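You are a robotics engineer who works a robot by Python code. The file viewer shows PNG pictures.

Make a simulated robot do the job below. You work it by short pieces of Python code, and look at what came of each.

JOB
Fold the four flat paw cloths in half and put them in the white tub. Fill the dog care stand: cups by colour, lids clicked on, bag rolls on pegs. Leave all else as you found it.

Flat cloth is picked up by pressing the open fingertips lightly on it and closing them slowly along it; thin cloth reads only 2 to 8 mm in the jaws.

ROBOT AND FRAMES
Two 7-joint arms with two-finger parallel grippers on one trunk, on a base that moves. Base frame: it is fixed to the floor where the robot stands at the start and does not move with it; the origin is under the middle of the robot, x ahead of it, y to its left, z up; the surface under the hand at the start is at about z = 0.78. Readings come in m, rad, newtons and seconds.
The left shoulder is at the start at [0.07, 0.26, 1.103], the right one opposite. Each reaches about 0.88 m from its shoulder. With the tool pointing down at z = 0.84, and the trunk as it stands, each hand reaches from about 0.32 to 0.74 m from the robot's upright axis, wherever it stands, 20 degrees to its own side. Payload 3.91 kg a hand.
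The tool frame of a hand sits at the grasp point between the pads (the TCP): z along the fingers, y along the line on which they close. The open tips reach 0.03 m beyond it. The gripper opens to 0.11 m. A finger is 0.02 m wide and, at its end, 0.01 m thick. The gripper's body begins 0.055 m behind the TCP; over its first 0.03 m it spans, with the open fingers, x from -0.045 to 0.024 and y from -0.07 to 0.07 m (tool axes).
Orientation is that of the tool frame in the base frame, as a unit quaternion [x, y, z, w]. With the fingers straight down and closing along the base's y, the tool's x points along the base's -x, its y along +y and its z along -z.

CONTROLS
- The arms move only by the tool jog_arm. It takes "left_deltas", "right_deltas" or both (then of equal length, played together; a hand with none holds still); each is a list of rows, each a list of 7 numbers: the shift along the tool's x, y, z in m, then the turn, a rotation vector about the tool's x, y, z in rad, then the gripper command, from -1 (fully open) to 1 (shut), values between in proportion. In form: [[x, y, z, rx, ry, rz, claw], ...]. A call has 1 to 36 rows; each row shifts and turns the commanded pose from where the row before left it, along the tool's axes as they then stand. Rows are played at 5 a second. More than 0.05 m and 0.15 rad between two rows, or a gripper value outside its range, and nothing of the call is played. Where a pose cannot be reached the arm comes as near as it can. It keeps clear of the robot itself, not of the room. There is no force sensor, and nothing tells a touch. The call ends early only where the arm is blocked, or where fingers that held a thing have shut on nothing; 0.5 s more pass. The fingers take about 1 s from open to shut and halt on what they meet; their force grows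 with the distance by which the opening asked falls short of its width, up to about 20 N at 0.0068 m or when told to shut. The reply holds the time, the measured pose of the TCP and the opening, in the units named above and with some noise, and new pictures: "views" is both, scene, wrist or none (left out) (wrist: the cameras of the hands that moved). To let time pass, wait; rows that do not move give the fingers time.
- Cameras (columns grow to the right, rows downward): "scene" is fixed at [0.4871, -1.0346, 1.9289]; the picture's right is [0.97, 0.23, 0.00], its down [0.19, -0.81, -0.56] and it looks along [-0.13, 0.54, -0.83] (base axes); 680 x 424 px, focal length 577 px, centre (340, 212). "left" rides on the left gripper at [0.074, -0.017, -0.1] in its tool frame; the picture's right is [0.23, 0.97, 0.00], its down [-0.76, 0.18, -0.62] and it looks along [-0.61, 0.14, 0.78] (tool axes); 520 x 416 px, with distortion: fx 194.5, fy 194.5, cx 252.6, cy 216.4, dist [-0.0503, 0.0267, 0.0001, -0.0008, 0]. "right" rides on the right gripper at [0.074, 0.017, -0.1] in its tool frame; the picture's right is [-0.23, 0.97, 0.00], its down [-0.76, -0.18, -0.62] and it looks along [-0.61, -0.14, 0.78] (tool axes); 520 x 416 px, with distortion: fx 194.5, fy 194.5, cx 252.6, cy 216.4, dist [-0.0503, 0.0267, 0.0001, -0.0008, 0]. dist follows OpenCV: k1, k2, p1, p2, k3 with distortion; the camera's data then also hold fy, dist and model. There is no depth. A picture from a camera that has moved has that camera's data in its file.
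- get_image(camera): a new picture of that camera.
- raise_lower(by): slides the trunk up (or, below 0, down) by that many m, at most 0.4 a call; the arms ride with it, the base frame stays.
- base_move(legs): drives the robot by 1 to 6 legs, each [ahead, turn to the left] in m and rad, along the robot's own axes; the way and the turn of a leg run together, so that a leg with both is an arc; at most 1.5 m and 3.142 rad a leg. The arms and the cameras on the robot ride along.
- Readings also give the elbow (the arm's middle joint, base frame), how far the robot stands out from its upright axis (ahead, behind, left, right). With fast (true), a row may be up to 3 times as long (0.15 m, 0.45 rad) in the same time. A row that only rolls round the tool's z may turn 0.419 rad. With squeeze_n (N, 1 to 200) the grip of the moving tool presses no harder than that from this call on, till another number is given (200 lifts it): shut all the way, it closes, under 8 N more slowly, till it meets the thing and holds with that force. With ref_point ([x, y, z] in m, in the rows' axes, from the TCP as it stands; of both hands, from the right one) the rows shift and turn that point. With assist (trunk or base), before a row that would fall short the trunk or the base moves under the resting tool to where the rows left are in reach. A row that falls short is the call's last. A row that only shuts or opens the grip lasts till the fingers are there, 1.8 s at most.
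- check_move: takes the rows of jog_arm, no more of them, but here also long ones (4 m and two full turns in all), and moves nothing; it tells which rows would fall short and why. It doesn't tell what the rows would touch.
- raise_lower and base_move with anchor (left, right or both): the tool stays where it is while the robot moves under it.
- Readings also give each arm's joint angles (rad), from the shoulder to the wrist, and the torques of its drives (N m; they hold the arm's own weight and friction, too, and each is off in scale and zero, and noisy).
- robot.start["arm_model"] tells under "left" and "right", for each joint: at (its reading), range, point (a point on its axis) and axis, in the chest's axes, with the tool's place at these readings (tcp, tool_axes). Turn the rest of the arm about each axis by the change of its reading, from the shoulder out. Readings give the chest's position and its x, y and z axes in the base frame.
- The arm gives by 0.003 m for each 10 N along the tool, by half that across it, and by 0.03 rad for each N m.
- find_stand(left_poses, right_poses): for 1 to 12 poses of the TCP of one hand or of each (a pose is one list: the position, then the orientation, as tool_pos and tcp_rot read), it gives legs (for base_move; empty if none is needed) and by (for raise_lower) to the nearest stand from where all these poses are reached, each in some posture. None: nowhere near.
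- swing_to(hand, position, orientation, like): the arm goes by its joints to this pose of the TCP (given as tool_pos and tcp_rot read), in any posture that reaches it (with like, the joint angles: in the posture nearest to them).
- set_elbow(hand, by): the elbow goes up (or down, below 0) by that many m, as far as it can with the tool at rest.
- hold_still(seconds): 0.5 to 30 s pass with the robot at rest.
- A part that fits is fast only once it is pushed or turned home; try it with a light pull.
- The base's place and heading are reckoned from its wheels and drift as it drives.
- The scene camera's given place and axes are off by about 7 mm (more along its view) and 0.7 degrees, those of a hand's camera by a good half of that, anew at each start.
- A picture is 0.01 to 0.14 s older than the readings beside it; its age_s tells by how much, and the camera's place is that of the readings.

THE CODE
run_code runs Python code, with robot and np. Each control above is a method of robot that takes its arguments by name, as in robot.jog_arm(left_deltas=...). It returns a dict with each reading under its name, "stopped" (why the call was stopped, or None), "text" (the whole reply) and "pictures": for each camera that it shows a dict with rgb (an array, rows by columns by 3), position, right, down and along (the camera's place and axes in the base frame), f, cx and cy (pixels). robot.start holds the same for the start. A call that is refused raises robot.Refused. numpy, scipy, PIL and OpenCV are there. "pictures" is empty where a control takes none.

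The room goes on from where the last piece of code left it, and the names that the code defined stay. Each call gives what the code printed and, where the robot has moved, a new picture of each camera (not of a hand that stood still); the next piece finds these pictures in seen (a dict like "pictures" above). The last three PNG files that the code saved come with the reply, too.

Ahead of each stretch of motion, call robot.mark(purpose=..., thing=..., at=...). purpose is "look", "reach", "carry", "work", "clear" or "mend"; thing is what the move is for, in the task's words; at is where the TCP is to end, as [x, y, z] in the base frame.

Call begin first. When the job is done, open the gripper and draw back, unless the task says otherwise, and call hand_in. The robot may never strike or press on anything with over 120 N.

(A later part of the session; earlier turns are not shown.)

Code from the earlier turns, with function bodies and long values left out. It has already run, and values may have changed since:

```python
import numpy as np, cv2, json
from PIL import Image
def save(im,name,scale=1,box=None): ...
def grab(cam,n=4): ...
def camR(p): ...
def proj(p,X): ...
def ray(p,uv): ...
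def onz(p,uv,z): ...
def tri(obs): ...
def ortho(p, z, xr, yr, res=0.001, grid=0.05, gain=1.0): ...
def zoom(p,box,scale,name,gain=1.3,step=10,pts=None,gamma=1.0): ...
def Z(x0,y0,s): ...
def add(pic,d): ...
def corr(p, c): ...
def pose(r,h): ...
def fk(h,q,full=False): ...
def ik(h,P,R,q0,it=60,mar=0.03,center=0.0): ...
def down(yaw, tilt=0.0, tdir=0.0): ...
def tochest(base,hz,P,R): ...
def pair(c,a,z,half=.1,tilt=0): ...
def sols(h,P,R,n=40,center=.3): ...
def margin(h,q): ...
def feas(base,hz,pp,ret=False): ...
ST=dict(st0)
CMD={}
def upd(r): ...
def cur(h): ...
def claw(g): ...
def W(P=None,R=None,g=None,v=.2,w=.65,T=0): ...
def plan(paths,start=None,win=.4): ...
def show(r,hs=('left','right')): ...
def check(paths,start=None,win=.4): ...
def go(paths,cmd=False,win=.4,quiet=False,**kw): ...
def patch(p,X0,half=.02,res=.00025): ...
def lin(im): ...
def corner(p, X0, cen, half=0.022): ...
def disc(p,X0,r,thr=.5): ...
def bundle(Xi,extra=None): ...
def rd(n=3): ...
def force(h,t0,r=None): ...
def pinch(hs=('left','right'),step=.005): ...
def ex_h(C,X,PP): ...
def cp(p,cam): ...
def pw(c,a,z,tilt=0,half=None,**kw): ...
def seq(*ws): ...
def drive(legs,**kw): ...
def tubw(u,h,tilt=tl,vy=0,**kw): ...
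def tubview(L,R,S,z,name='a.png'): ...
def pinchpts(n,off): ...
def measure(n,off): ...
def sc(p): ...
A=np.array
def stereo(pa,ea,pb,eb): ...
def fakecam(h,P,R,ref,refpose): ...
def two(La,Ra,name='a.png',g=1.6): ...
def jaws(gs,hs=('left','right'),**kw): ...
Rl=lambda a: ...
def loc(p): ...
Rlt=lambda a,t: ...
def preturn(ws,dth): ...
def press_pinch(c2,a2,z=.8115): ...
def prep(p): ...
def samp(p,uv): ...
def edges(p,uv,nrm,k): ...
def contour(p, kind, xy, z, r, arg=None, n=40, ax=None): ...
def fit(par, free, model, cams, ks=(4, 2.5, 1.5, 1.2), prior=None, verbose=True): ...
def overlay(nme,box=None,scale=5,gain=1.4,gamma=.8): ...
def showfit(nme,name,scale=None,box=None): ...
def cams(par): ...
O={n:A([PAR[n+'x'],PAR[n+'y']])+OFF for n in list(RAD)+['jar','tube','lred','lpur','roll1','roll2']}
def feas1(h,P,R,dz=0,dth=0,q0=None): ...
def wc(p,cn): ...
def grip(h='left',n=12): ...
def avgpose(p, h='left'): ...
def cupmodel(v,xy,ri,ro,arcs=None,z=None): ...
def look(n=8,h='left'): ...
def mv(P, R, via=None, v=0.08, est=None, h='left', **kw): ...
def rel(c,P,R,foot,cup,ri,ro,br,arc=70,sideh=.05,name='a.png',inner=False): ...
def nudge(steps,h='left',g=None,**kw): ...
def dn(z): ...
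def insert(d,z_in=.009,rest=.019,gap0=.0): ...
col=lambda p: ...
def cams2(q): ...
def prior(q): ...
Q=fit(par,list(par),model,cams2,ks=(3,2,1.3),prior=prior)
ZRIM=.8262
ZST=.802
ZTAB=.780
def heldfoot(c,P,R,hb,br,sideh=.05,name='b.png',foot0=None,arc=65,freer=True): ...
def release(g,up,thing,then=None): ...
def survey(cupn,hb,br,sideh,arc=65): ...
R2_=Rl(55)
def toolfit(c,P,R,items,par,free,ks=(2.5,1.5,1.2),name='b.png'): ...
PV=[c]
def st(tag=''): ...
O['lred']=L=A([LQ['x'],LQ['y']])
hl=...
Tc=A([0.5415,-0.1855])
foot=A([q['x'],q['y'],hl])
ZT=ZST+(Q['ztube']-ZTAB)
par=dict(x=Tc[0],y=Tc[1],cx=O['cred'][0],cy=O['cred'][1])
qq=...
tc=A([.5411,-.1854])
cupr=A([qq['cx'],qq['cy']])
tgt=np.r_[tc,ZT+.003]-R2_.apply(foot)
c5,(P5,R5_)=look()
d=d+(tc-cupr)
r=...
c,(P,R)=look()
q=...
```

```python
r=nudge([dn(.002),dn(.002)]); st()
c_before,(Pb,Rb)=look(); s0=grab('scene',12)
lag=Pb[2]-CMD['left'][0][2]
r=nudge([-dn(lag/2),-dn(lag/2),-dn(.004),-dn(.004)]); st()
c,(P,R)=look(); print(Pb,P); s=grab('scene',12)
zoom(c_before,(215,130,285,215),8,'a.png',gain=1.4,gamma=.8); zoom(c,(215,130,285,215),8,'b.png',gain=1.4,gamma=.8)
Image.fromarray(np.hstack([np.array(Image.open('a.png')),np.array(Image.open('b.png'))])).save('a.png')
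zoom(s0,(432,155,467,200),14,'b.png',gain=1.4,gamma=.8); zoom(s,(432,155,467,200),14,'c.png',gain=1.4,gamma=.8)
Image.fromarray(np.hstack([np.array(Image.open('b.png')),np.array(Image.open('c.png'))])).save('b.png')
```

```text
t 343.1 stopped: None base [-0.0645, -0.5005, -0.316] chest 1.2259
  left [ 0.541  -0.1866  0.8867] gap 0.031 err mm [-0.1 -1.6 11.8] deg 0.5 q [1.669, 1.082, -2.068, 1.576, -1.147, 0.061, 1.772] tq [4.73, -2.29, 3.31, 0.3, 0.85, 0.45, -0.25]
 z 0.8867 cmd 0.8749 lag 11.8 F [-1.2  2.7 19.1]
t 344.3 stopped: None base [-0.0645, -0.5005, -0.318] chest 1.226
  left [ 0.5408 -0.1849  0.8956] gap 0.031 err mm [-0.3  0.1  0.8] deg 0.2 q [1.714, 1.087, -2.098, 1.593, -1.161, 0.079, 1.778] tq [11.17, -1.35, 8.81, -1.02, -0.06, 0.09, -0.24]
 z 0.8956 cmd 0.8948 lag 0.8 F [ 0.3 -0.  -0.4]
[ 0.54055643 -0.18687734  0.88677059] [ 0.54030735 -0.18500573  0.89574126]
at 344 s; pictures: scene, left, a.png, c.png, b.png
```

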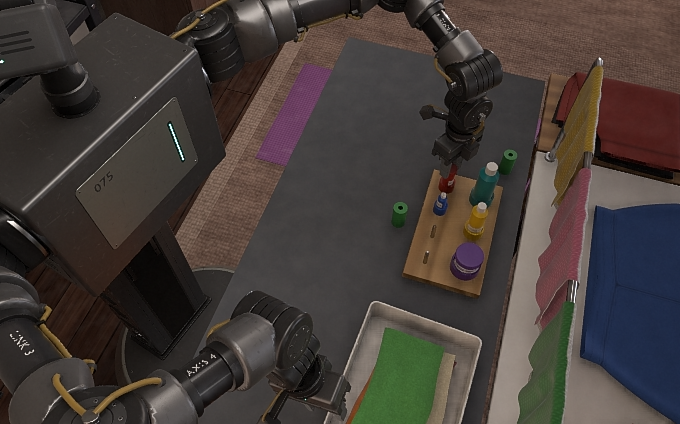

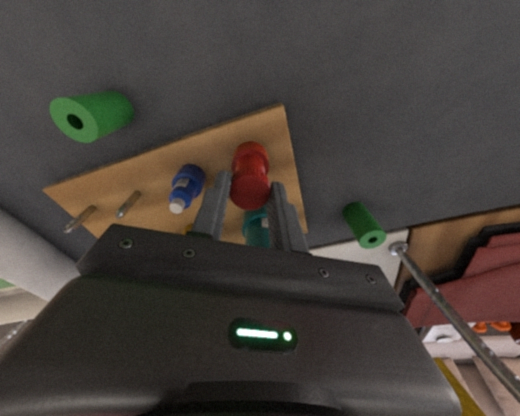

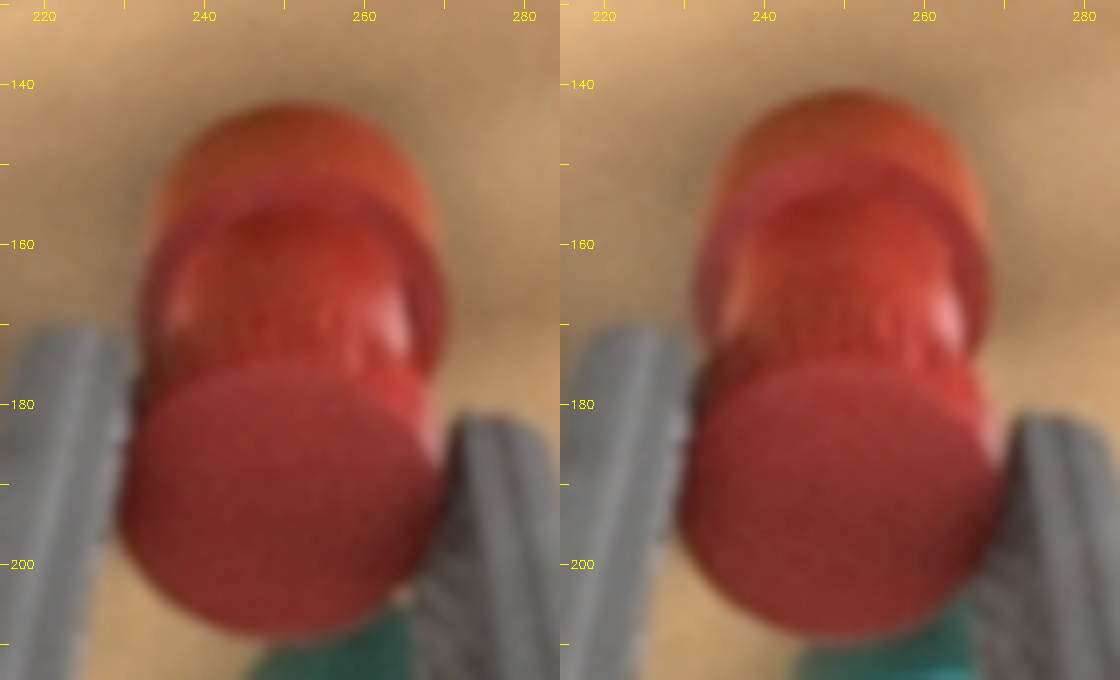

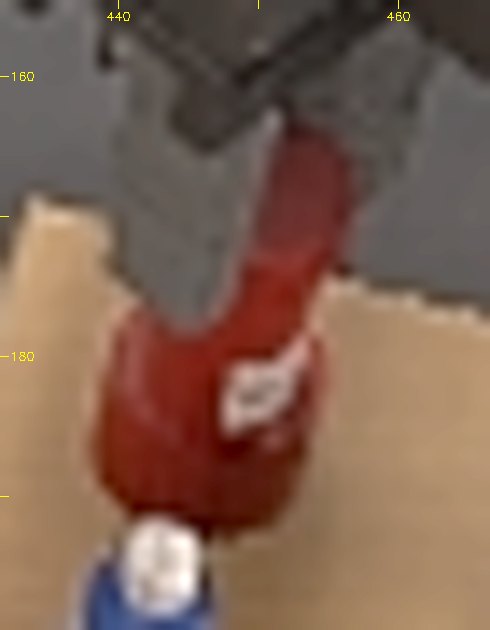

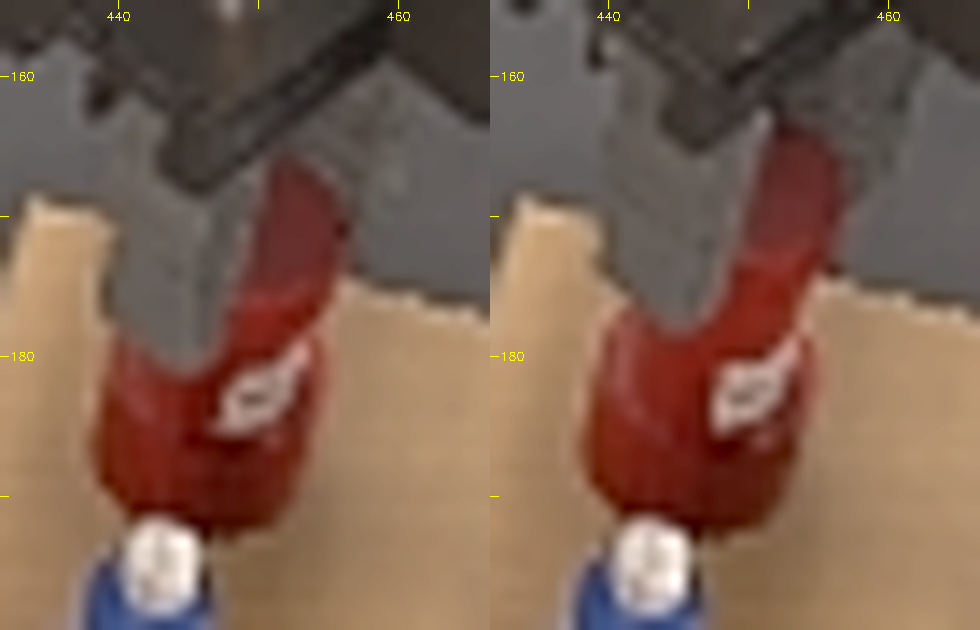

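```python
robot.mark(purpose='work',thing='red lid',at=[float(tc[0]),float(tc[1]),.912])
r=nudge([-dn(.006),-dn(.007),-dn(.004)]); st()
c,(P,R)=look(); PV.append(c); zoom(c,(205,115,295,215),9,'b.png',gain=1.2,gamma=.8); print(P,R.apply([0,0,1]))
q=toolfit(c,P,R,[('c','x','y',.0196,.016,[(-65,65),(115,245)]),('c','x','y',hl,.016,[(-55,55)])],dict(x=0.,y=0.),['x','y'],ks=(2.5,1.3),name='a.png')
par=dict(x=tc[0],y=tc[1],cx=cupr[0],cy=cupr[1])
qq=fit(par,list(par),lambda q:[('v','c',A([q['x'],q['y']]),ZT,.012,[(-50,50)]),('v','s',A([q['x'],q['y']]),(.835,.858),.0135,None),('v','c',A([q['cx'],q['cy']]),ZST,Q['credro'],[(-70,70)]),('v','c',A([q['cx'],q['cy']]),ZRIM,Q['credro'],[(-90,90)])],lambda q:{'v':c},ks=(2,1.5,1.2)); showfit('v','c.png'); print(qq)
```

```text
t 345.3 stopped: None base [-0.0645, -0.5005, -0.316] chest 1.2261
  left [ 0.5412 -0.1852  0.9125] gap 0.031 err mm [ 0.1 -0.2  0.7] deg 0.2 q [1.749, 1.096, -2.084, 1.609, -1.204, 0.087, 1.784] tq [11.24, -1.89, 9.2, -0.34, -0.06, 0.1, -0.16]
 z 0.9125 cmd 0.9118 lag 0.7 F [ 0.5  1.1 -1. ]
[ 0.54074183 -0.18523167  0.91251354] [-2.48643582e-04  1.86152281e-03 -9.99998236e-01]
fit: 33/40 points, median |res| 0.28 px, inliers 85%
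{'x': -0.0004, 'y': 0.0}
fit: 60/66 points, median |res| 0.18 px, inliers 93%
{'x': np.float64(0.5410774107340788), 'y': np.float64(-0.18546374129095344), 'cx': np.float64(0.5414506808950338), 'cy': np.float64(-0.18552626365687402)}
at 345 s; pictures: scene, left, b.png, a.png, c.png
```

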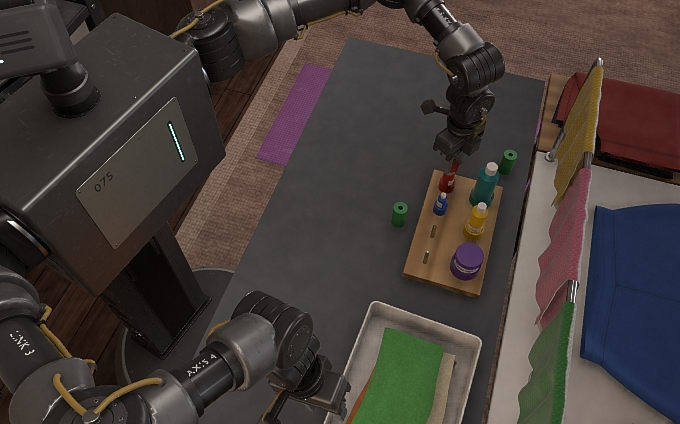

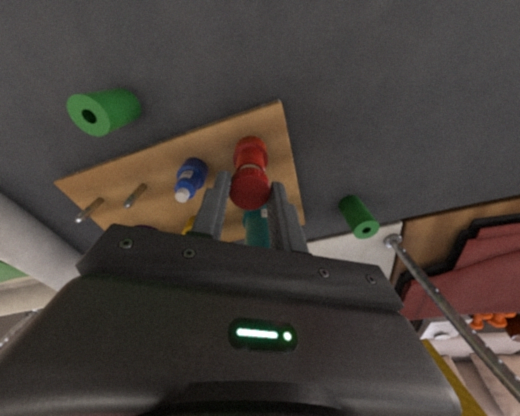

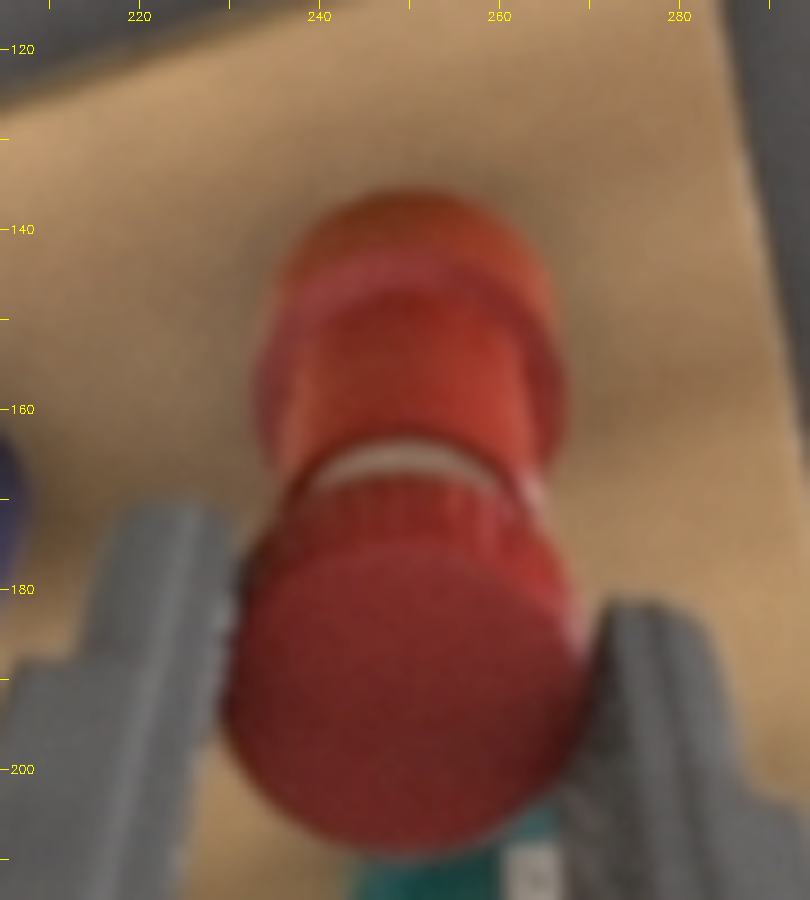

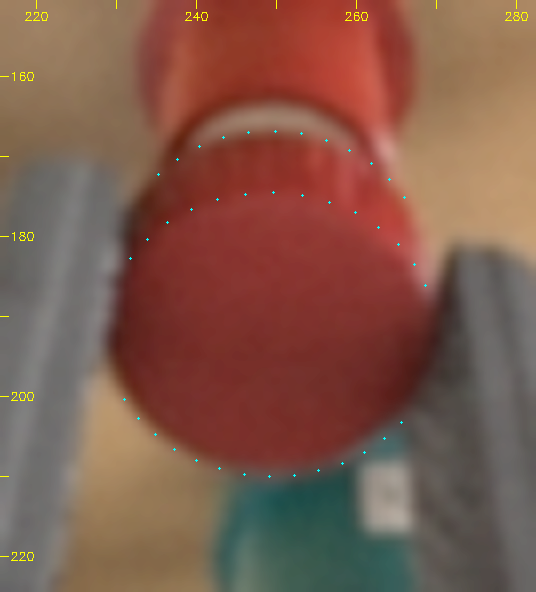

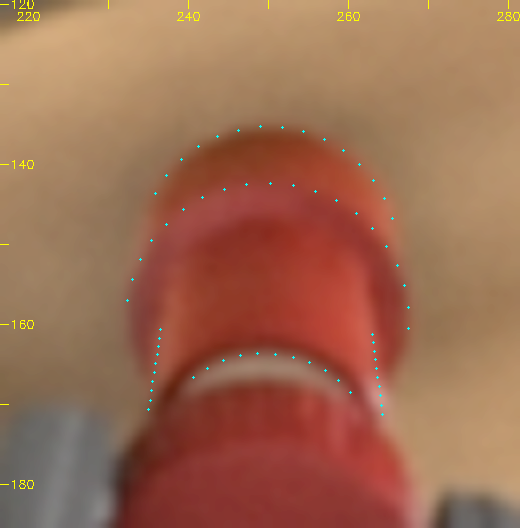

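```python
robot.mark(purpose='work',thing='red lid',at=[float(tc[0]),float(tc[1]),.885])
zc=CMD['left'][0][2]
r=nudge([dn(.008),dn(.007),dn(.004),dn(.003),dn(.003)]); st()
def prs(x): return A([0.01*x,.135*x,-x])
def lidz_():
    global c,P,R
    c,(P,R)=look()
    par=dict(z=.8671,x=tc[0],y=tc[1]); f=P+R.apply([-.0003,0,.0196])
    best=None
    q=toolfit(c,P,R,[('c',-.0003,'y','zt',.016,[(-65,65),(115,245)])],dict(y=0.,zt=min(.0198,P[2]-.866)),['y','zt'],ks=(3,2,1.3),name='a.png'); print('lid top',round(P[2]-q['zt'],4),P.round(4)); return q
if not r['stopped']:
    r=nudge([prs(.004),prs(.004),prs(.004),prs(.003),prs(.002)]); st(); q=lidz_()
```

```text
t 346.6 stopped: None base [-0.0645, -0.5005, -0.318] chest 1.2261
  left [ 0.5417 -0.1846  0.8873] gap 0.031 err mm [0.6 0.4 0.5] deg 0.2 q [1.684, 1.082, -2.084, 1.58, -1.147, 0.07, 1.772] tq [10.53, -1.94, 8.46, -0.87, 0.12, 0.05, -0.27]
 z 0.8873 cmd 0.8868 lag 0.5 F [-0.5  0.6  1.9]
t 348.0 stopped: None base [-0.0645, -0.5005, -0.318] chest 1.2261
  left [ 0.5414 -0.1856  0.8819] gap 0.0313 err mm [ 0.1 -2.9 12.1] deg 0.5 q [1.662, 1.08, -2.079, 1.567, -1.127, 0.063, 1.765] tq [4.19, -0.26, 2.19, -0.18, 0.22, 0.2, -0.26]
 z 0.8819 cmd 0.8698 lag 12.1 F [ 0.6 -0.3 18.9]
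fit: 22/28 points, median |res| 0.20 px, inliers 86%
{'y': 0.0002, 'zt': 0.0161}
lid top 0.8658 [ 0.541  -0.1856  0.8819]
at 348 s; pictures: scene, left, a.png
```

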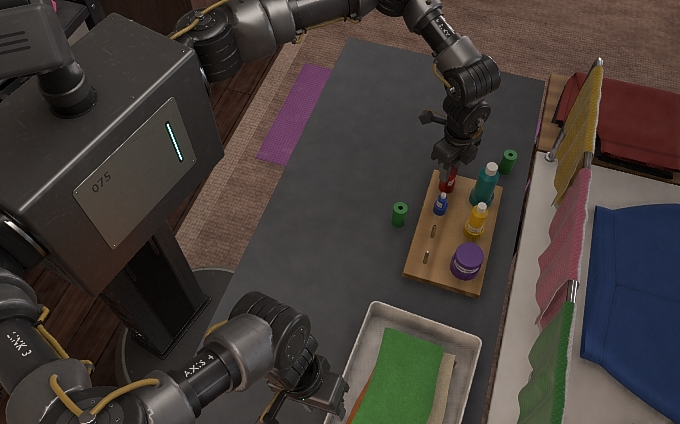

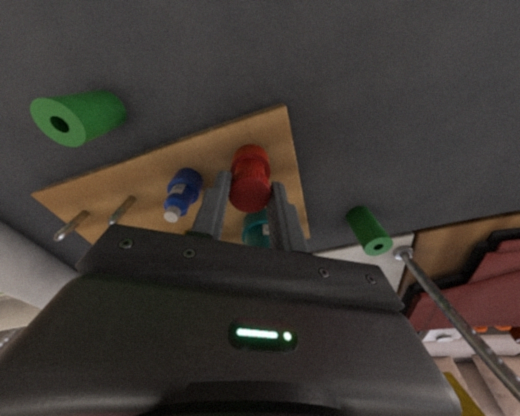

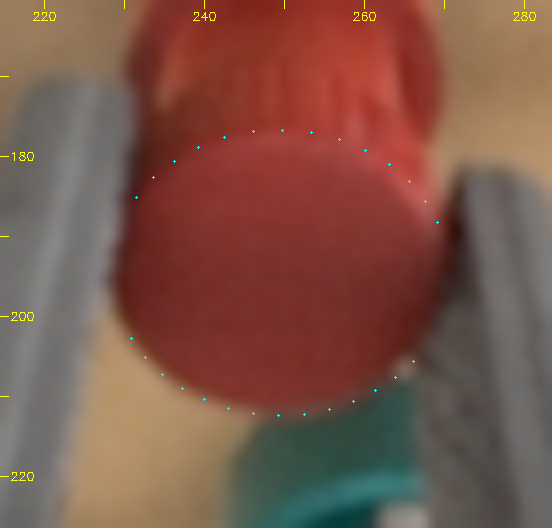

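```python
c_before,Pb=c,P; s0=grab('scene',12)
lag=Pb[2]-CMD['left'][0][2]
r=nudge([A([0,-.00115,lag/2]),A([0,-.00115,lag/2]),-dn(.003),-dn(.003)]); st()
c,(P,R)=look(); print(Pb,P); s=grab('scene',12)
zoom(s0,(432,155,467,200),14,'b.png',gain=1.4,gamma=.8); zoom(s,(432,155,467,200),14,'c.png',gain=1.4,gamma=.8)
Image.fromarray(np.hstack([np.array(Image.open('b.png')),np.array(Image.open('c.png'))])).save('b.png')
```

```text
t 349.1 stopped: None base [-0.0645, -0.5005, -0.318] chest 1.226
  left [ 0.5417 -0.1852  0.8883] gap 0.031 err mm [ 0.4 -0.2  0.4] deg 0.2 q [1.679, 1.086, -2.07, 1.581, -1.155, 0.066, 1.77] tq [10.95, -0.58, 8.53, -0.38, -0.37, 0.04, -0.13]
 z 0.8883 cmd 0.8879 lag 0.4 F [ 1.8 -0.3 -1.2]
[ 0.54098533 -0.1855562   0.88187119] [ 0.54123281 -0.1853512   0.88831131]
at 349 s; pictures: scene, left, c.png, b.png
```

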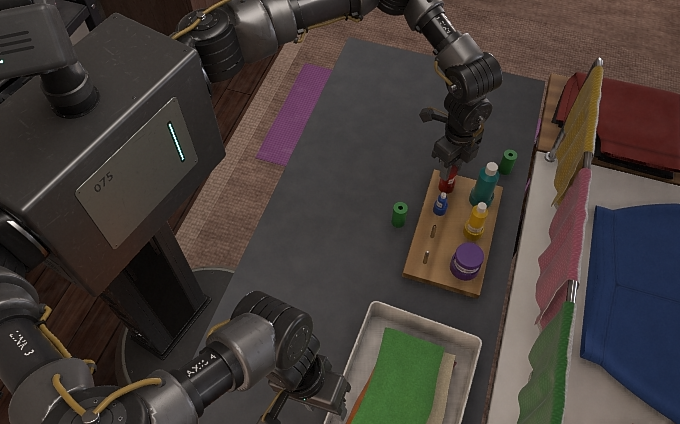

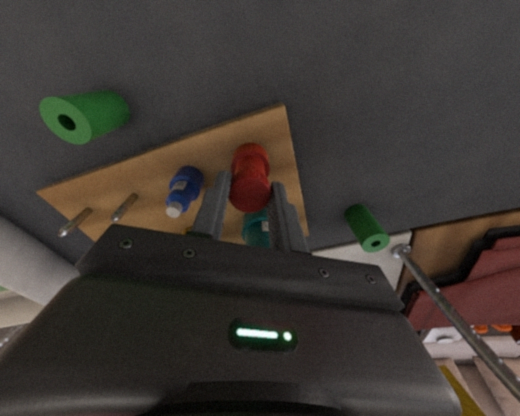

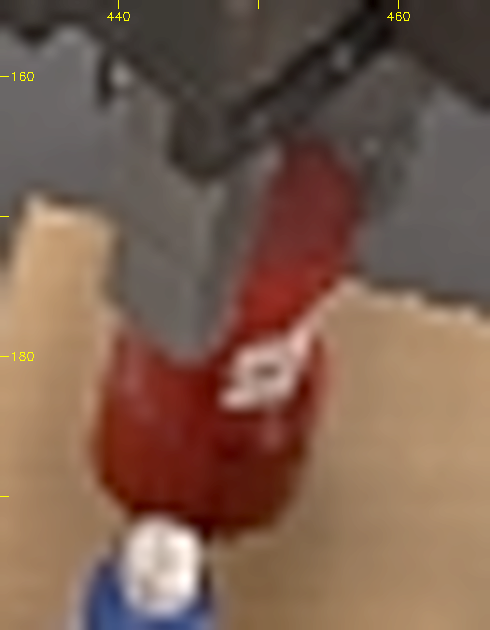

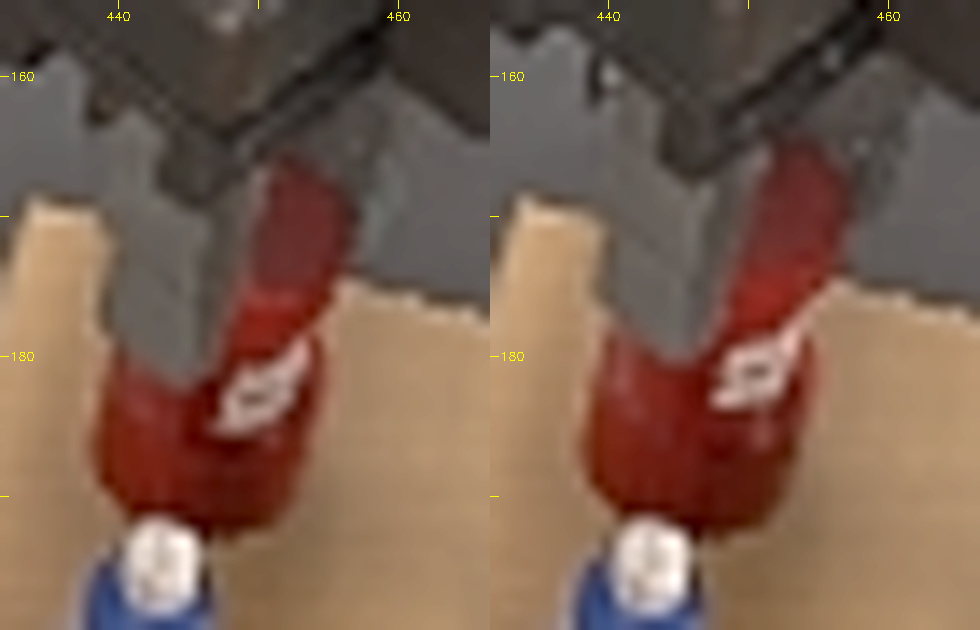

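```python
r=nudge([dn(.003),dn(.0025),dn(.0012)]); st()
c,(P,R)=look(); PV.append(c)
par=dict(x=O['roll1'][0],y=O['roll1'][1],z=.840,r=.0158,h=.005)
cs={'v':c,'w':PV[6]}
def model(q):
    m=[]
    for n in cs:
        xy=A([q['x'],q['y']]); m+=[(n,'c',xy,q['z'],q['r'],None),(n,'c',xy,q['z'],q['h'],None),(n,'s',xy,(.785,.835),q['r'],None),(n,'c',xy,ZTAB,q['r'],[(-60,60)])]
    return m
qr=fit(par,list(par),model,lambda q:cs,ks=(4,2.5,1.5,1.2)); showfit('v','a.png'); print(qr)
zoom(c,(45,180,155,250),10,'b.png',gain=1.3,gamma=.8)
zoom(PV[2],(155,0,325,95),7,'c.png',gain=1.3,gamma=.8)
```

```text
t 350.0 stopped: None base [-0.0645, -0.5005, -0.318] chest 1.2261
  left [ 0.5417 -0.1852  0.8823] gap 0.031 err mm [ 0.4 -0.2  1.1] deg 0.2 q [1.663, 1.082, -2.07, 1.574, -1.141, 0.061, 1.768] tq [10.03, -1.58, 7.93, -0.38, -0.15, 0.07, -0.26]
 z 0.8823 cmd 0.8812 lag 1.1 F [0.8 0.6 2.2]
fit: 224/226 points, median |res| 0.14 px, inliers 98%
{'x': np.float64(0.4471497753221139), 'y': np.float64(-0.2957194996231193), 'z': np.float64(0.8403553923514909), 'r': np.float64(0.01592261016336904), 'h': np.float64(0.00535549810206413)}
at 350 s; pictures: scene, left, a.png, b.png, c.png
```

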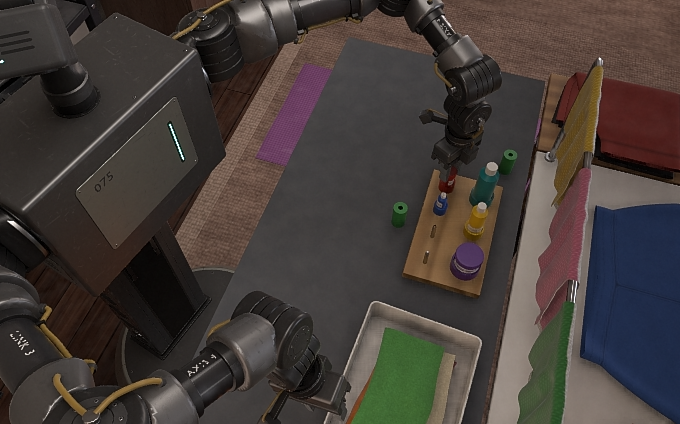

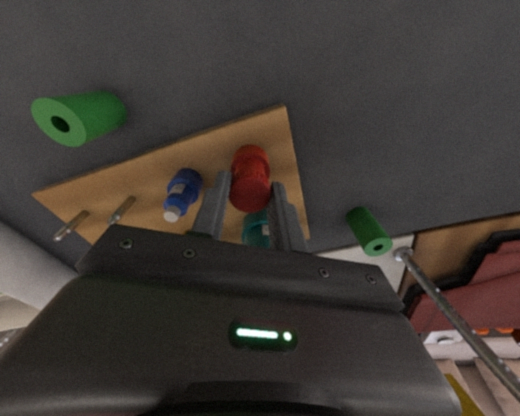

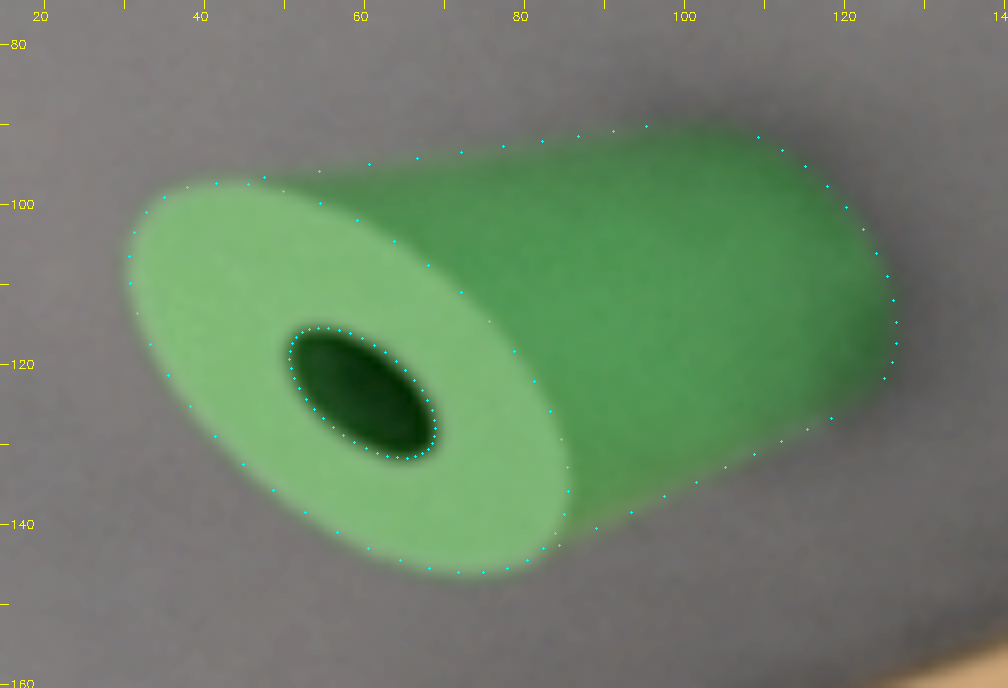

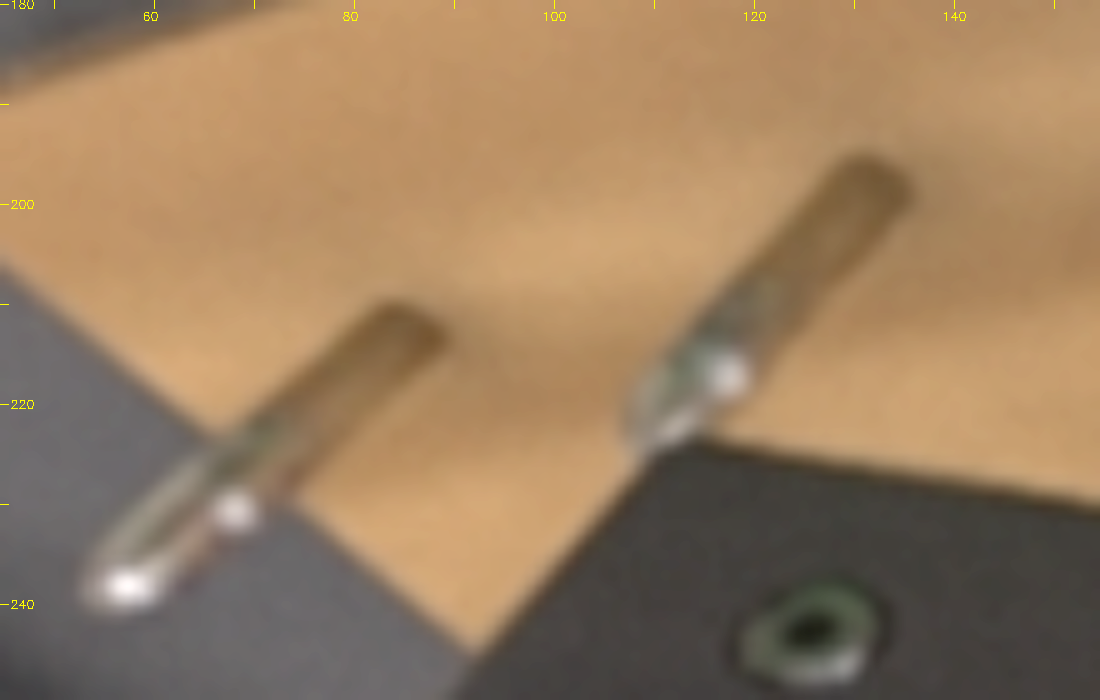

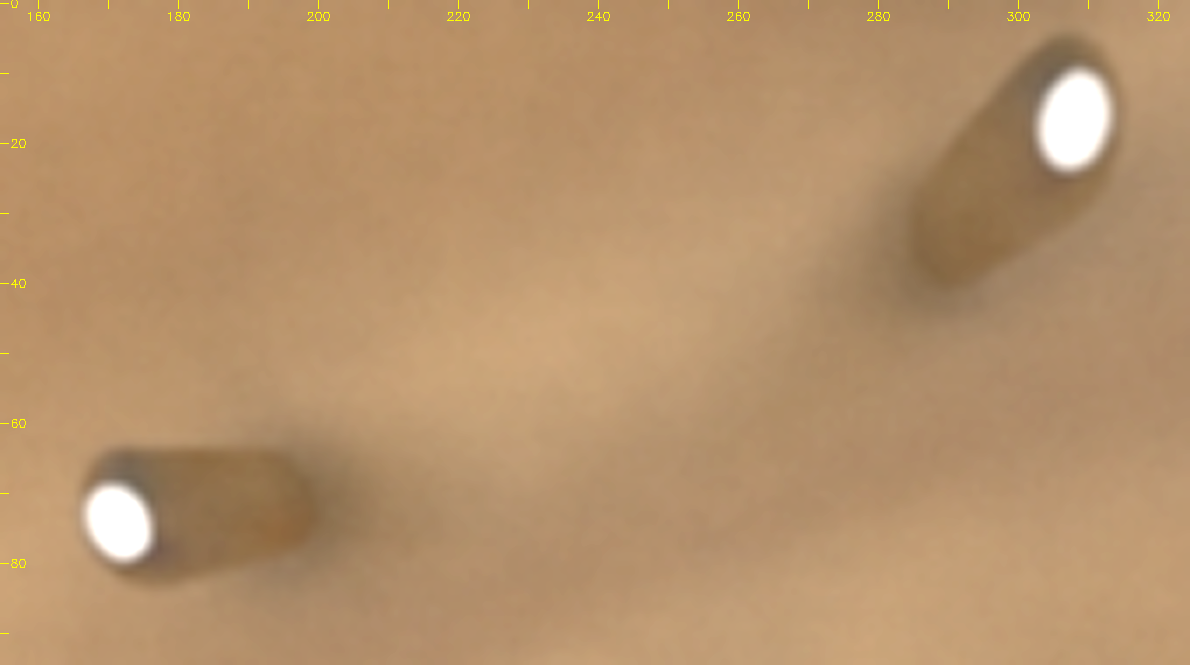

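```python
O['roll1']=A([qr['x'],qr['y']])
cs={'a':PV[0],'b':PV[1],'c':PV[2],'d':PV[4],'e':PV[-1],'f':PV[6],'g':PV[7]}
# triangulate the bright tips first
def bright(p,uv0,w=9):
    u,v=int(uv0[0]),int(uv0[1]); g=p['rgb'][max(0,v-w):v+w+1,u-w:u+w+1].astype(float).min(2); m=np.clip(g-170,0,None); yy,xx=np.mgrid[max(0,v-w):v+w+1,u-w:u+w+1]; return (m*xx).sum()/m.sum(),(m*yy).sum()/m.sum()
res={}
for nm in ('pegR','pegL'):
    par=dict(x=O[nm][0],y=O[nm][1],r=.0045)
    def model(q):
        m=[]; xy=A([q['x'],q['y']])
        for n in cs: m+=[(n,'s',xy,(.805,.828),q['r'],None),(n,'c',xy,ZST,q['r'],[(-70,70)])]
        return m
    qp=fit(par,list(par),model,lambda q:cs,ks=(4,3,2,1.3)); print(nm,qp); res[nm]=qp
    showfit('c','a.png' if nm=='pegR' else 'b.png')
    if nm=='pegR': showfit('e','c.png')
    for n in cs:
        csn={n:cs[n]}
        q1=fit(qp,['x','y'],lambda q:[(n,'s',A([q['x'],q['y']]),(.805,.828),q['r'],None),(n,'c',A([q['x'],q['y']]),ZST,q['r'],[(-70,70)])],lambda q:csn,ks=(1.5,1.2),verbose=False); print('   ',n,round(q1['x'],4),round(q1['y'],4))
```

```text
fit: 245/245 points, median |res| 0.13 px, inliers 98%
pegR {'x': np.float64(0.5234429133225351), 'y': np.float64(-0.3996177147119757), 'r': np.float64(0.004390907500462907)}
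    a 0.5234 -0.3995
    b 0.5235 -0.3993
    c 0.5236 -0.3994
    d 0.5235 -0.3995
    e 0.5236 -0.4003
    f 0.5234 -0.4001
    g 0.5236 -0.4
fit: 245/245 points, median |res| 0.16 px, inliers 98%
pegL {'x': np.float64(0.5293045604362528), 'y': np.float64(-0.33010849259845615), 'r': np.float64(0.004379087667960242)}
    a 0.5292 -0.3298
    b 0.5293 -0.33
    c 0.5293 -0.3301
    d 0.5293 -0.3301
    e 0.5293 -0.3304
    f 0.5292 -0.3303
    g 0.5294 -0.3305
at 350 s; pictures: a.png, c.png, b.png
```

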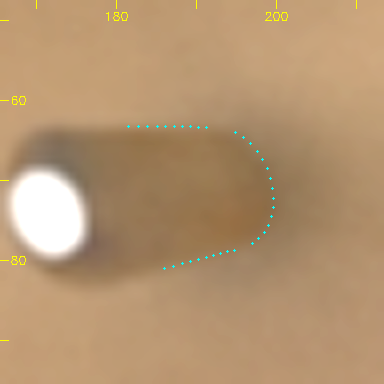

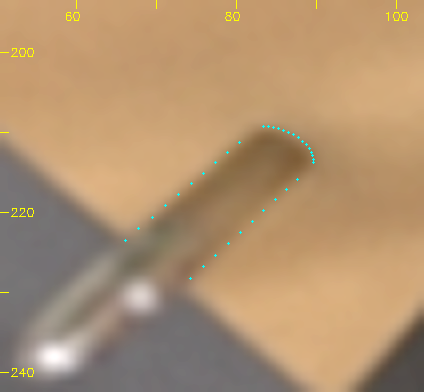

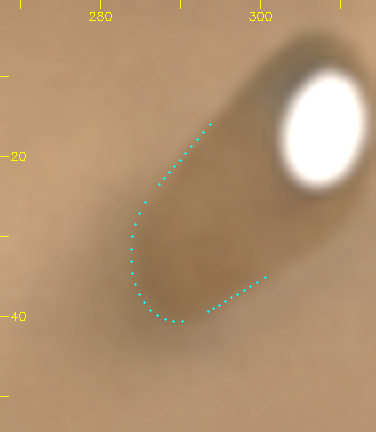

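```python
for nm in res: O[nm]=A([res[nm]['x'],res[nm]['y']])
pe=PV[-1]; zz=np.linspace(.83,.86,31); print([(round(z,3),proj(pe,A([*O['pegR'],z]))[0].round(1).tolist()) for z in zz[10:26:3]])
release(.052,.035,'red lid')
Rr=O['roll1']
robot.mark(purpose='reach',thing='bag roll',at=[float(Rr[0]),float(Rr[1]),.846])
r=go({'left':[W(A([.50,-.225,.925]),R2_,v=.2),W(np.r_[Rr,.905],v=.18),W(np.r_[Rr,.875],v=.1),W(np.r_[Rr,.846],v=.08)]})
c,(P,R)=look()
par=dict(x=Rr[0],y=Rr[1])
q1=fit(par,list(par),lambda q:[('v','c',A([q['x'],q['y']]),.8403,.0159,None),('v','c',A([q['x'],q['y']]),.8403,.0053,None),('v','c',A([q['x'],q['y']]),ZTAB,.0159,[(-60,60)])],lambda q:{'v':c},ks=(3,2,1.3)); showfit('v','a.png'); e=A([q1['x'],q1['y']])-P[:2]; print('roll - tcp mm',e*1000)
if not r['stopped'] and np.linalg.norm(e)<.003:
    r=grip(n=10)
    c,(P,R)=look(); hb=P[2]-ZTAB
    q=toolfit(c,P,R,[('c','x','y','zt',.0159,[(-65,65),(115,245)]),('c','x','y','zt',.0053,None),('c','x2','y2',hb,.0159,[(-70,70)])],dict(x=0.,y=0.,x2=0.,y2=0.,zt=P[2]-.8403),['x','y','x2','y2'],ks=(3,2,1.3),name='b.png'); print(hb,R.apply([0,0,1]))
```

```text
[(np.float64(0.84), [62.0, 233.3]), (np.float64(0.843), [59.8, 235.2]), (np.float64(0.846), [57.5, 237.2]), (np.float64(0.849), [55.2, 239.2]), (np.float64(0.852), [52.8, 241.3]), (np.float64(0.855), [50.4, 243.4])]
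t 354.0 stopped: None base [-0.0645, -0.5005, -0.318] chest 1.2262
  left [ 0.447  -0.297   0.8484] gap 0.0521 err mm [-0.1 -1.3  2.4] deg 0.5 q [1.573, 0.963, -2.066, 1.981, -1.084, -0.169, 2.244] tq [10.84, 1.05, 7.75, 0.6, 0.03, -0.1, -0.23]
fit: 89/93 points, median |res| 0.12 px, inliers 97%
roll - tcp mm [0.40637924 1.45380794]
t 356.0 stopped: None base [-0.0645, -0.5005, -0.318] chest 1.2263
  left [ 0.447  -0.2964  0.8478] gap 0.0307 err mm [-0.1 -0.7  1.8] deg 0.5 q [1.571, 0.965, -2.065, 1.979, -1.084, -0.171, 2.243] tq [11.34, -0.06, 8.07, 0.81, -0.09, -0.07, -0.2]
fit: 80/83 points, median |res| 0.15 px, inliers 95%
{'x': -0.0005, 'y': -0.0002, 'x2': -0.0, 'y2': -0.0004, 'zt': 0.0076}
0.06786288032513532 [-0.00379053 -0.00823341 -0.99995892]
at 356 s; pictures: scene, left, a.png, b.png
```

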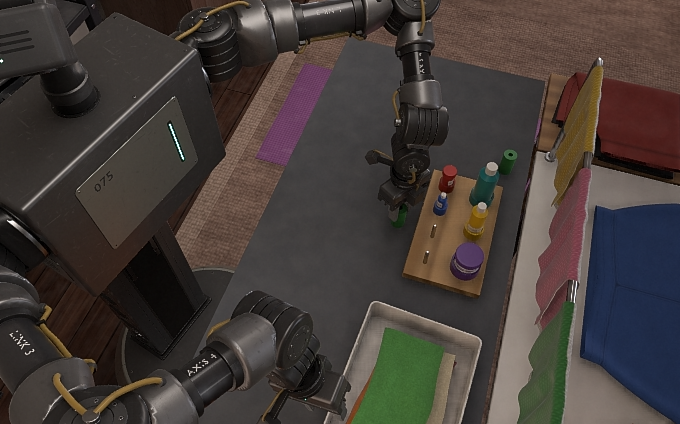

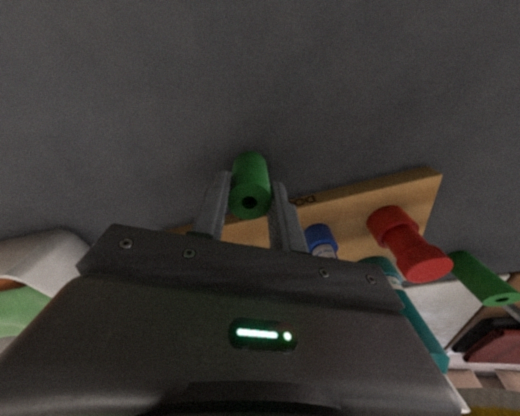

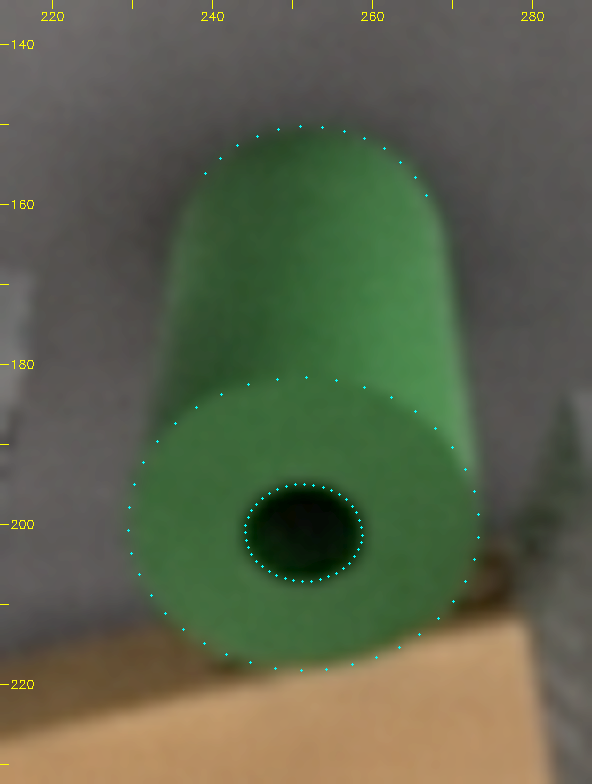

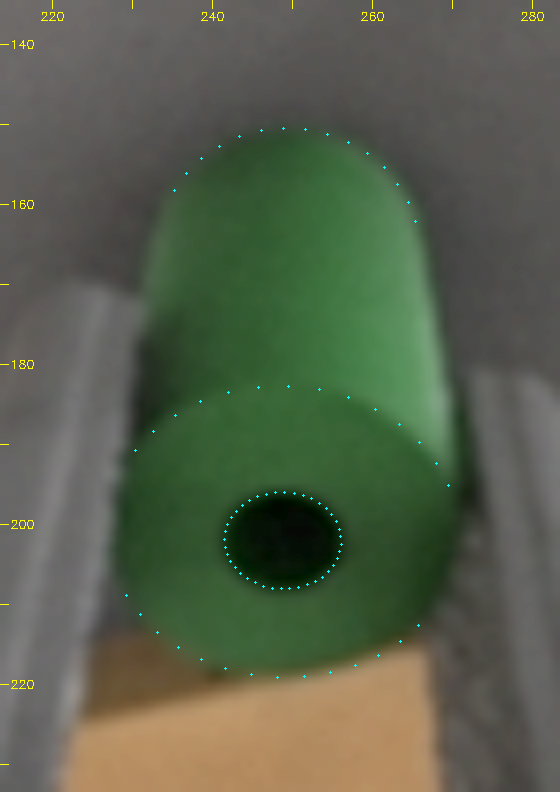

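```python
ZP=.850; foot=A([q['x2'],q['y2'],hb]); pg=O['pegR']
robot.mark(purpose='carry',thing='bag roll',at=[float(pg[0]),float(pg[1]),.870])
tgt=np.r_[pg,ZP+.005]-R2_.apply(foot)
r=mv(tgt,R2_,via=[W(np.r_[Rr,.89],R2_,v=.15),W(A([.46,-.34,.94]),v=.2),W(tgt+[0,0,.017],v=.15)],v=.04,est=(P,R))
c5,(P5,R5_)=look()
def pegrel(c,P,R,pg,foot):
    q=toolfit(c,P,R,[('c','x','y',foot[2]-.0603,.0053,None),('c','x2','y2',foot[2],.0159,[(-70,70)])],dict(x=0.,y=0.,x2=foot[0],y2=foot[1]),['x','y','x2','y2'],ks=(2,1.3),name='b.png')
    par=dict(x=pg[0],y=pg[1])
    qq=fit(par,list(par),lambda q:[('v','s',A([q['x'],q['y']]),(.804,.814),.0044,None),('v','c',A([q['x'],q['y']]),ZST,.0044,[(-75,75)])],lambda q:{'v':c},ks=(2.5,1.5,1.2)); showfit('v','a.png',box=(220,110,280,175))
    f=P+R.apply([q['x2'],q['y2'],foot[2]]); d=A([qq['x'],qq['y']])-f[:2]; print('peg',qq,'foot',f.round(4),'to go mm',(d*1000).round(2),'by stored peg',((pg-f[:2])*1000).round(2),'tilt',R.apply([0,0,1]).round(4)); return d,pg-f[:2]
d,d2=pegrel(c5,P5,R5_,pg,foot)
```

```text
t 358.8 stopped: None base [-0.0645, -0.5005, -0.318] chest 1.226
  left [ 0.5245 -0.3992  0.9221] gap 0.0307 err mm [ 0.9  0.1 -0.8] deg 0.2 q [1.74, 0.667, -2.04, 1.724, -1.173, 0.089, 2.323] tq [14.32, -0.52, 8.56, -1.0, 0.01, 0.05, -0.22]
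fit: 55/55 points, median |res| 0.17 px, inliers 98%
{'x': -0.0005, 'y': -0.0002, 'x2': -0.0003, 'y2': -0.0005}
fit: 36/36 points, median |res| 0.17 px, inliers 100%
peg {'x': np.float64(0.5236014494370904), 'y': np.float64(-0.4000840346421768)} foot [ 0.524  -0.3997  0.8543] to go mm [-0.36 -0.38] by stored peg [-0.51  0.09] tilt [-6.0e-04  2.4e-03 -1.0e+00]
at 359 s; pictures: scene, left, b.png, a.png
```

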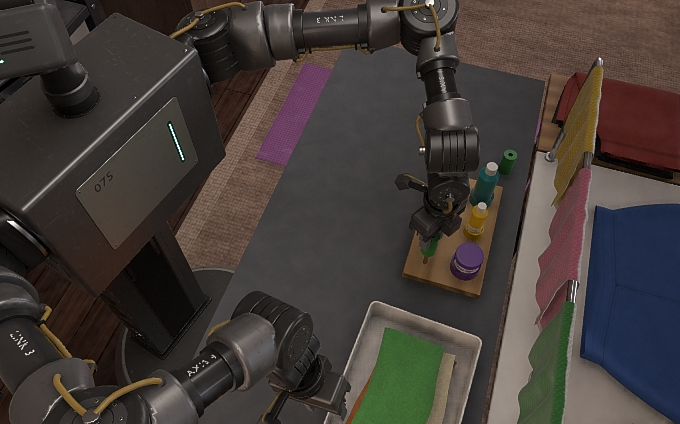

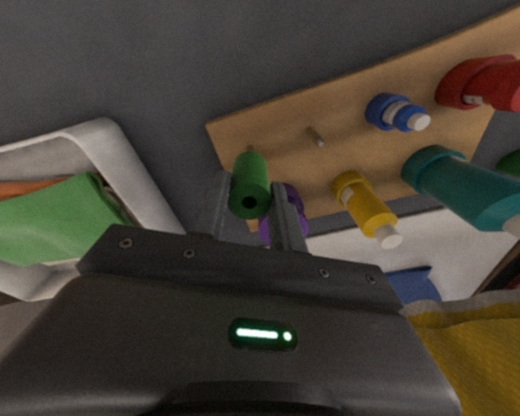

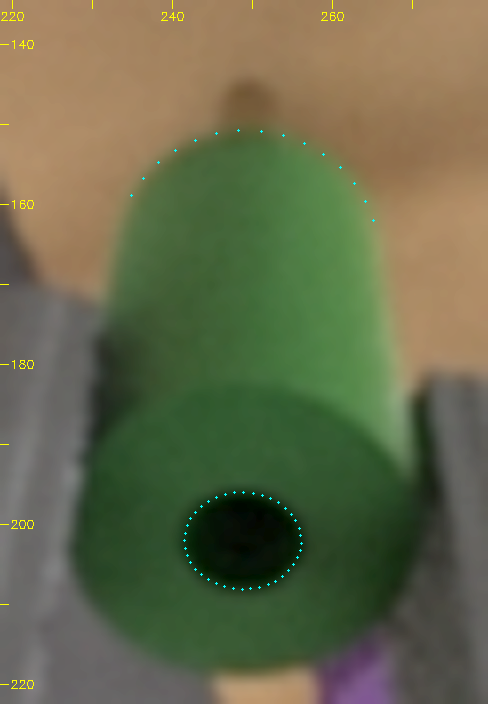

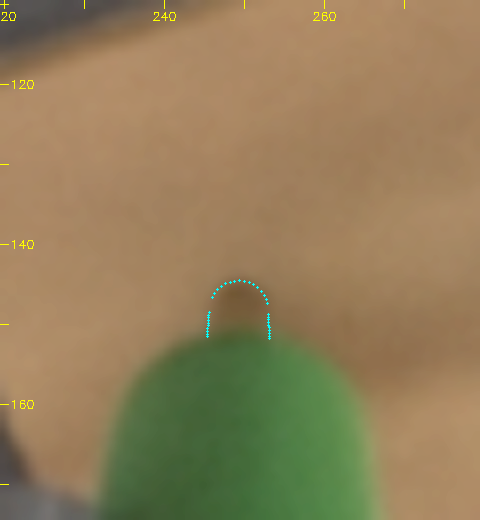

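```python
CMD['left']=(P5,R2_); t0=A(ST['left_joint torques'])
r=nudge([np.r_[(d+d2)/2,0],dn(.005),dn(.005),dn(.005),dn(.005)]); st()
if cur('left')[0][2]-CMD['left'][0][2]<.002 and not r['stopped']:
    r=nudge([dn(.008),dn(.008),dn(.007),dn(.005),dn(.003),dn(.002)]); st()
c,(P,R)=look(); print('foot z',P[2]-hb); zoom(c,(180,110,330,250),6,'a.png',gain=1.3,gamma=.8)
q=toolfit(c,P,R,[('c',-.0005,'y','zt',.0053,None)],dict(y=0.,zt=.0076),['y','zt'],ks=(3,2,1.3),name='b.png'); print('roll top',P[2]-q['zt'])
```

```text
t 360.2 stopped: None base [-0.0645, -0.5005, -0.318] chest 1.226
  left [ 0.5246 -0.3993  0.9026] gap 0.0307 err mm [1.  0.1 0.4] deg 0.2 q [1.7, 0.66, -2.046, 1.703, -1.148, 0.061, 2.311] tq [14.2, -0.47, 8.54, -0.37, 0.23, -0.13, -0.23]
 z 0.9026 cmd 0.9022 lag 0.4 F [-0.2  0.5  0.6]
t 361.7 stopped: None base [-0.0645, -0.5005, -0.318] chest 1.2268
  left [ 0.5245 -0.3989  0.8695] gap 0.0307 err mm [0.9 0.5 0.3] deg 0.2 q [1.637, 0.642, -2.075, 1.66, -1.087, 0.026, 2.288] tq [14.17, 0.44, 8.37, -0.58, 0.13, -0.08, -0.23]
 z 0.8695 cmd 0.8692 lag 0.3 F [-0.  -0.5  0.3]
foot z 0.8016221111929794
fit: 40/40 points, median |res| 0.13 px, inliers 100%
{'y': -0.0002, 'zt': 0.0076}
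roll top 0.8619271947472821
at 362 s; pictures: scene, left, a.png, b.png
```

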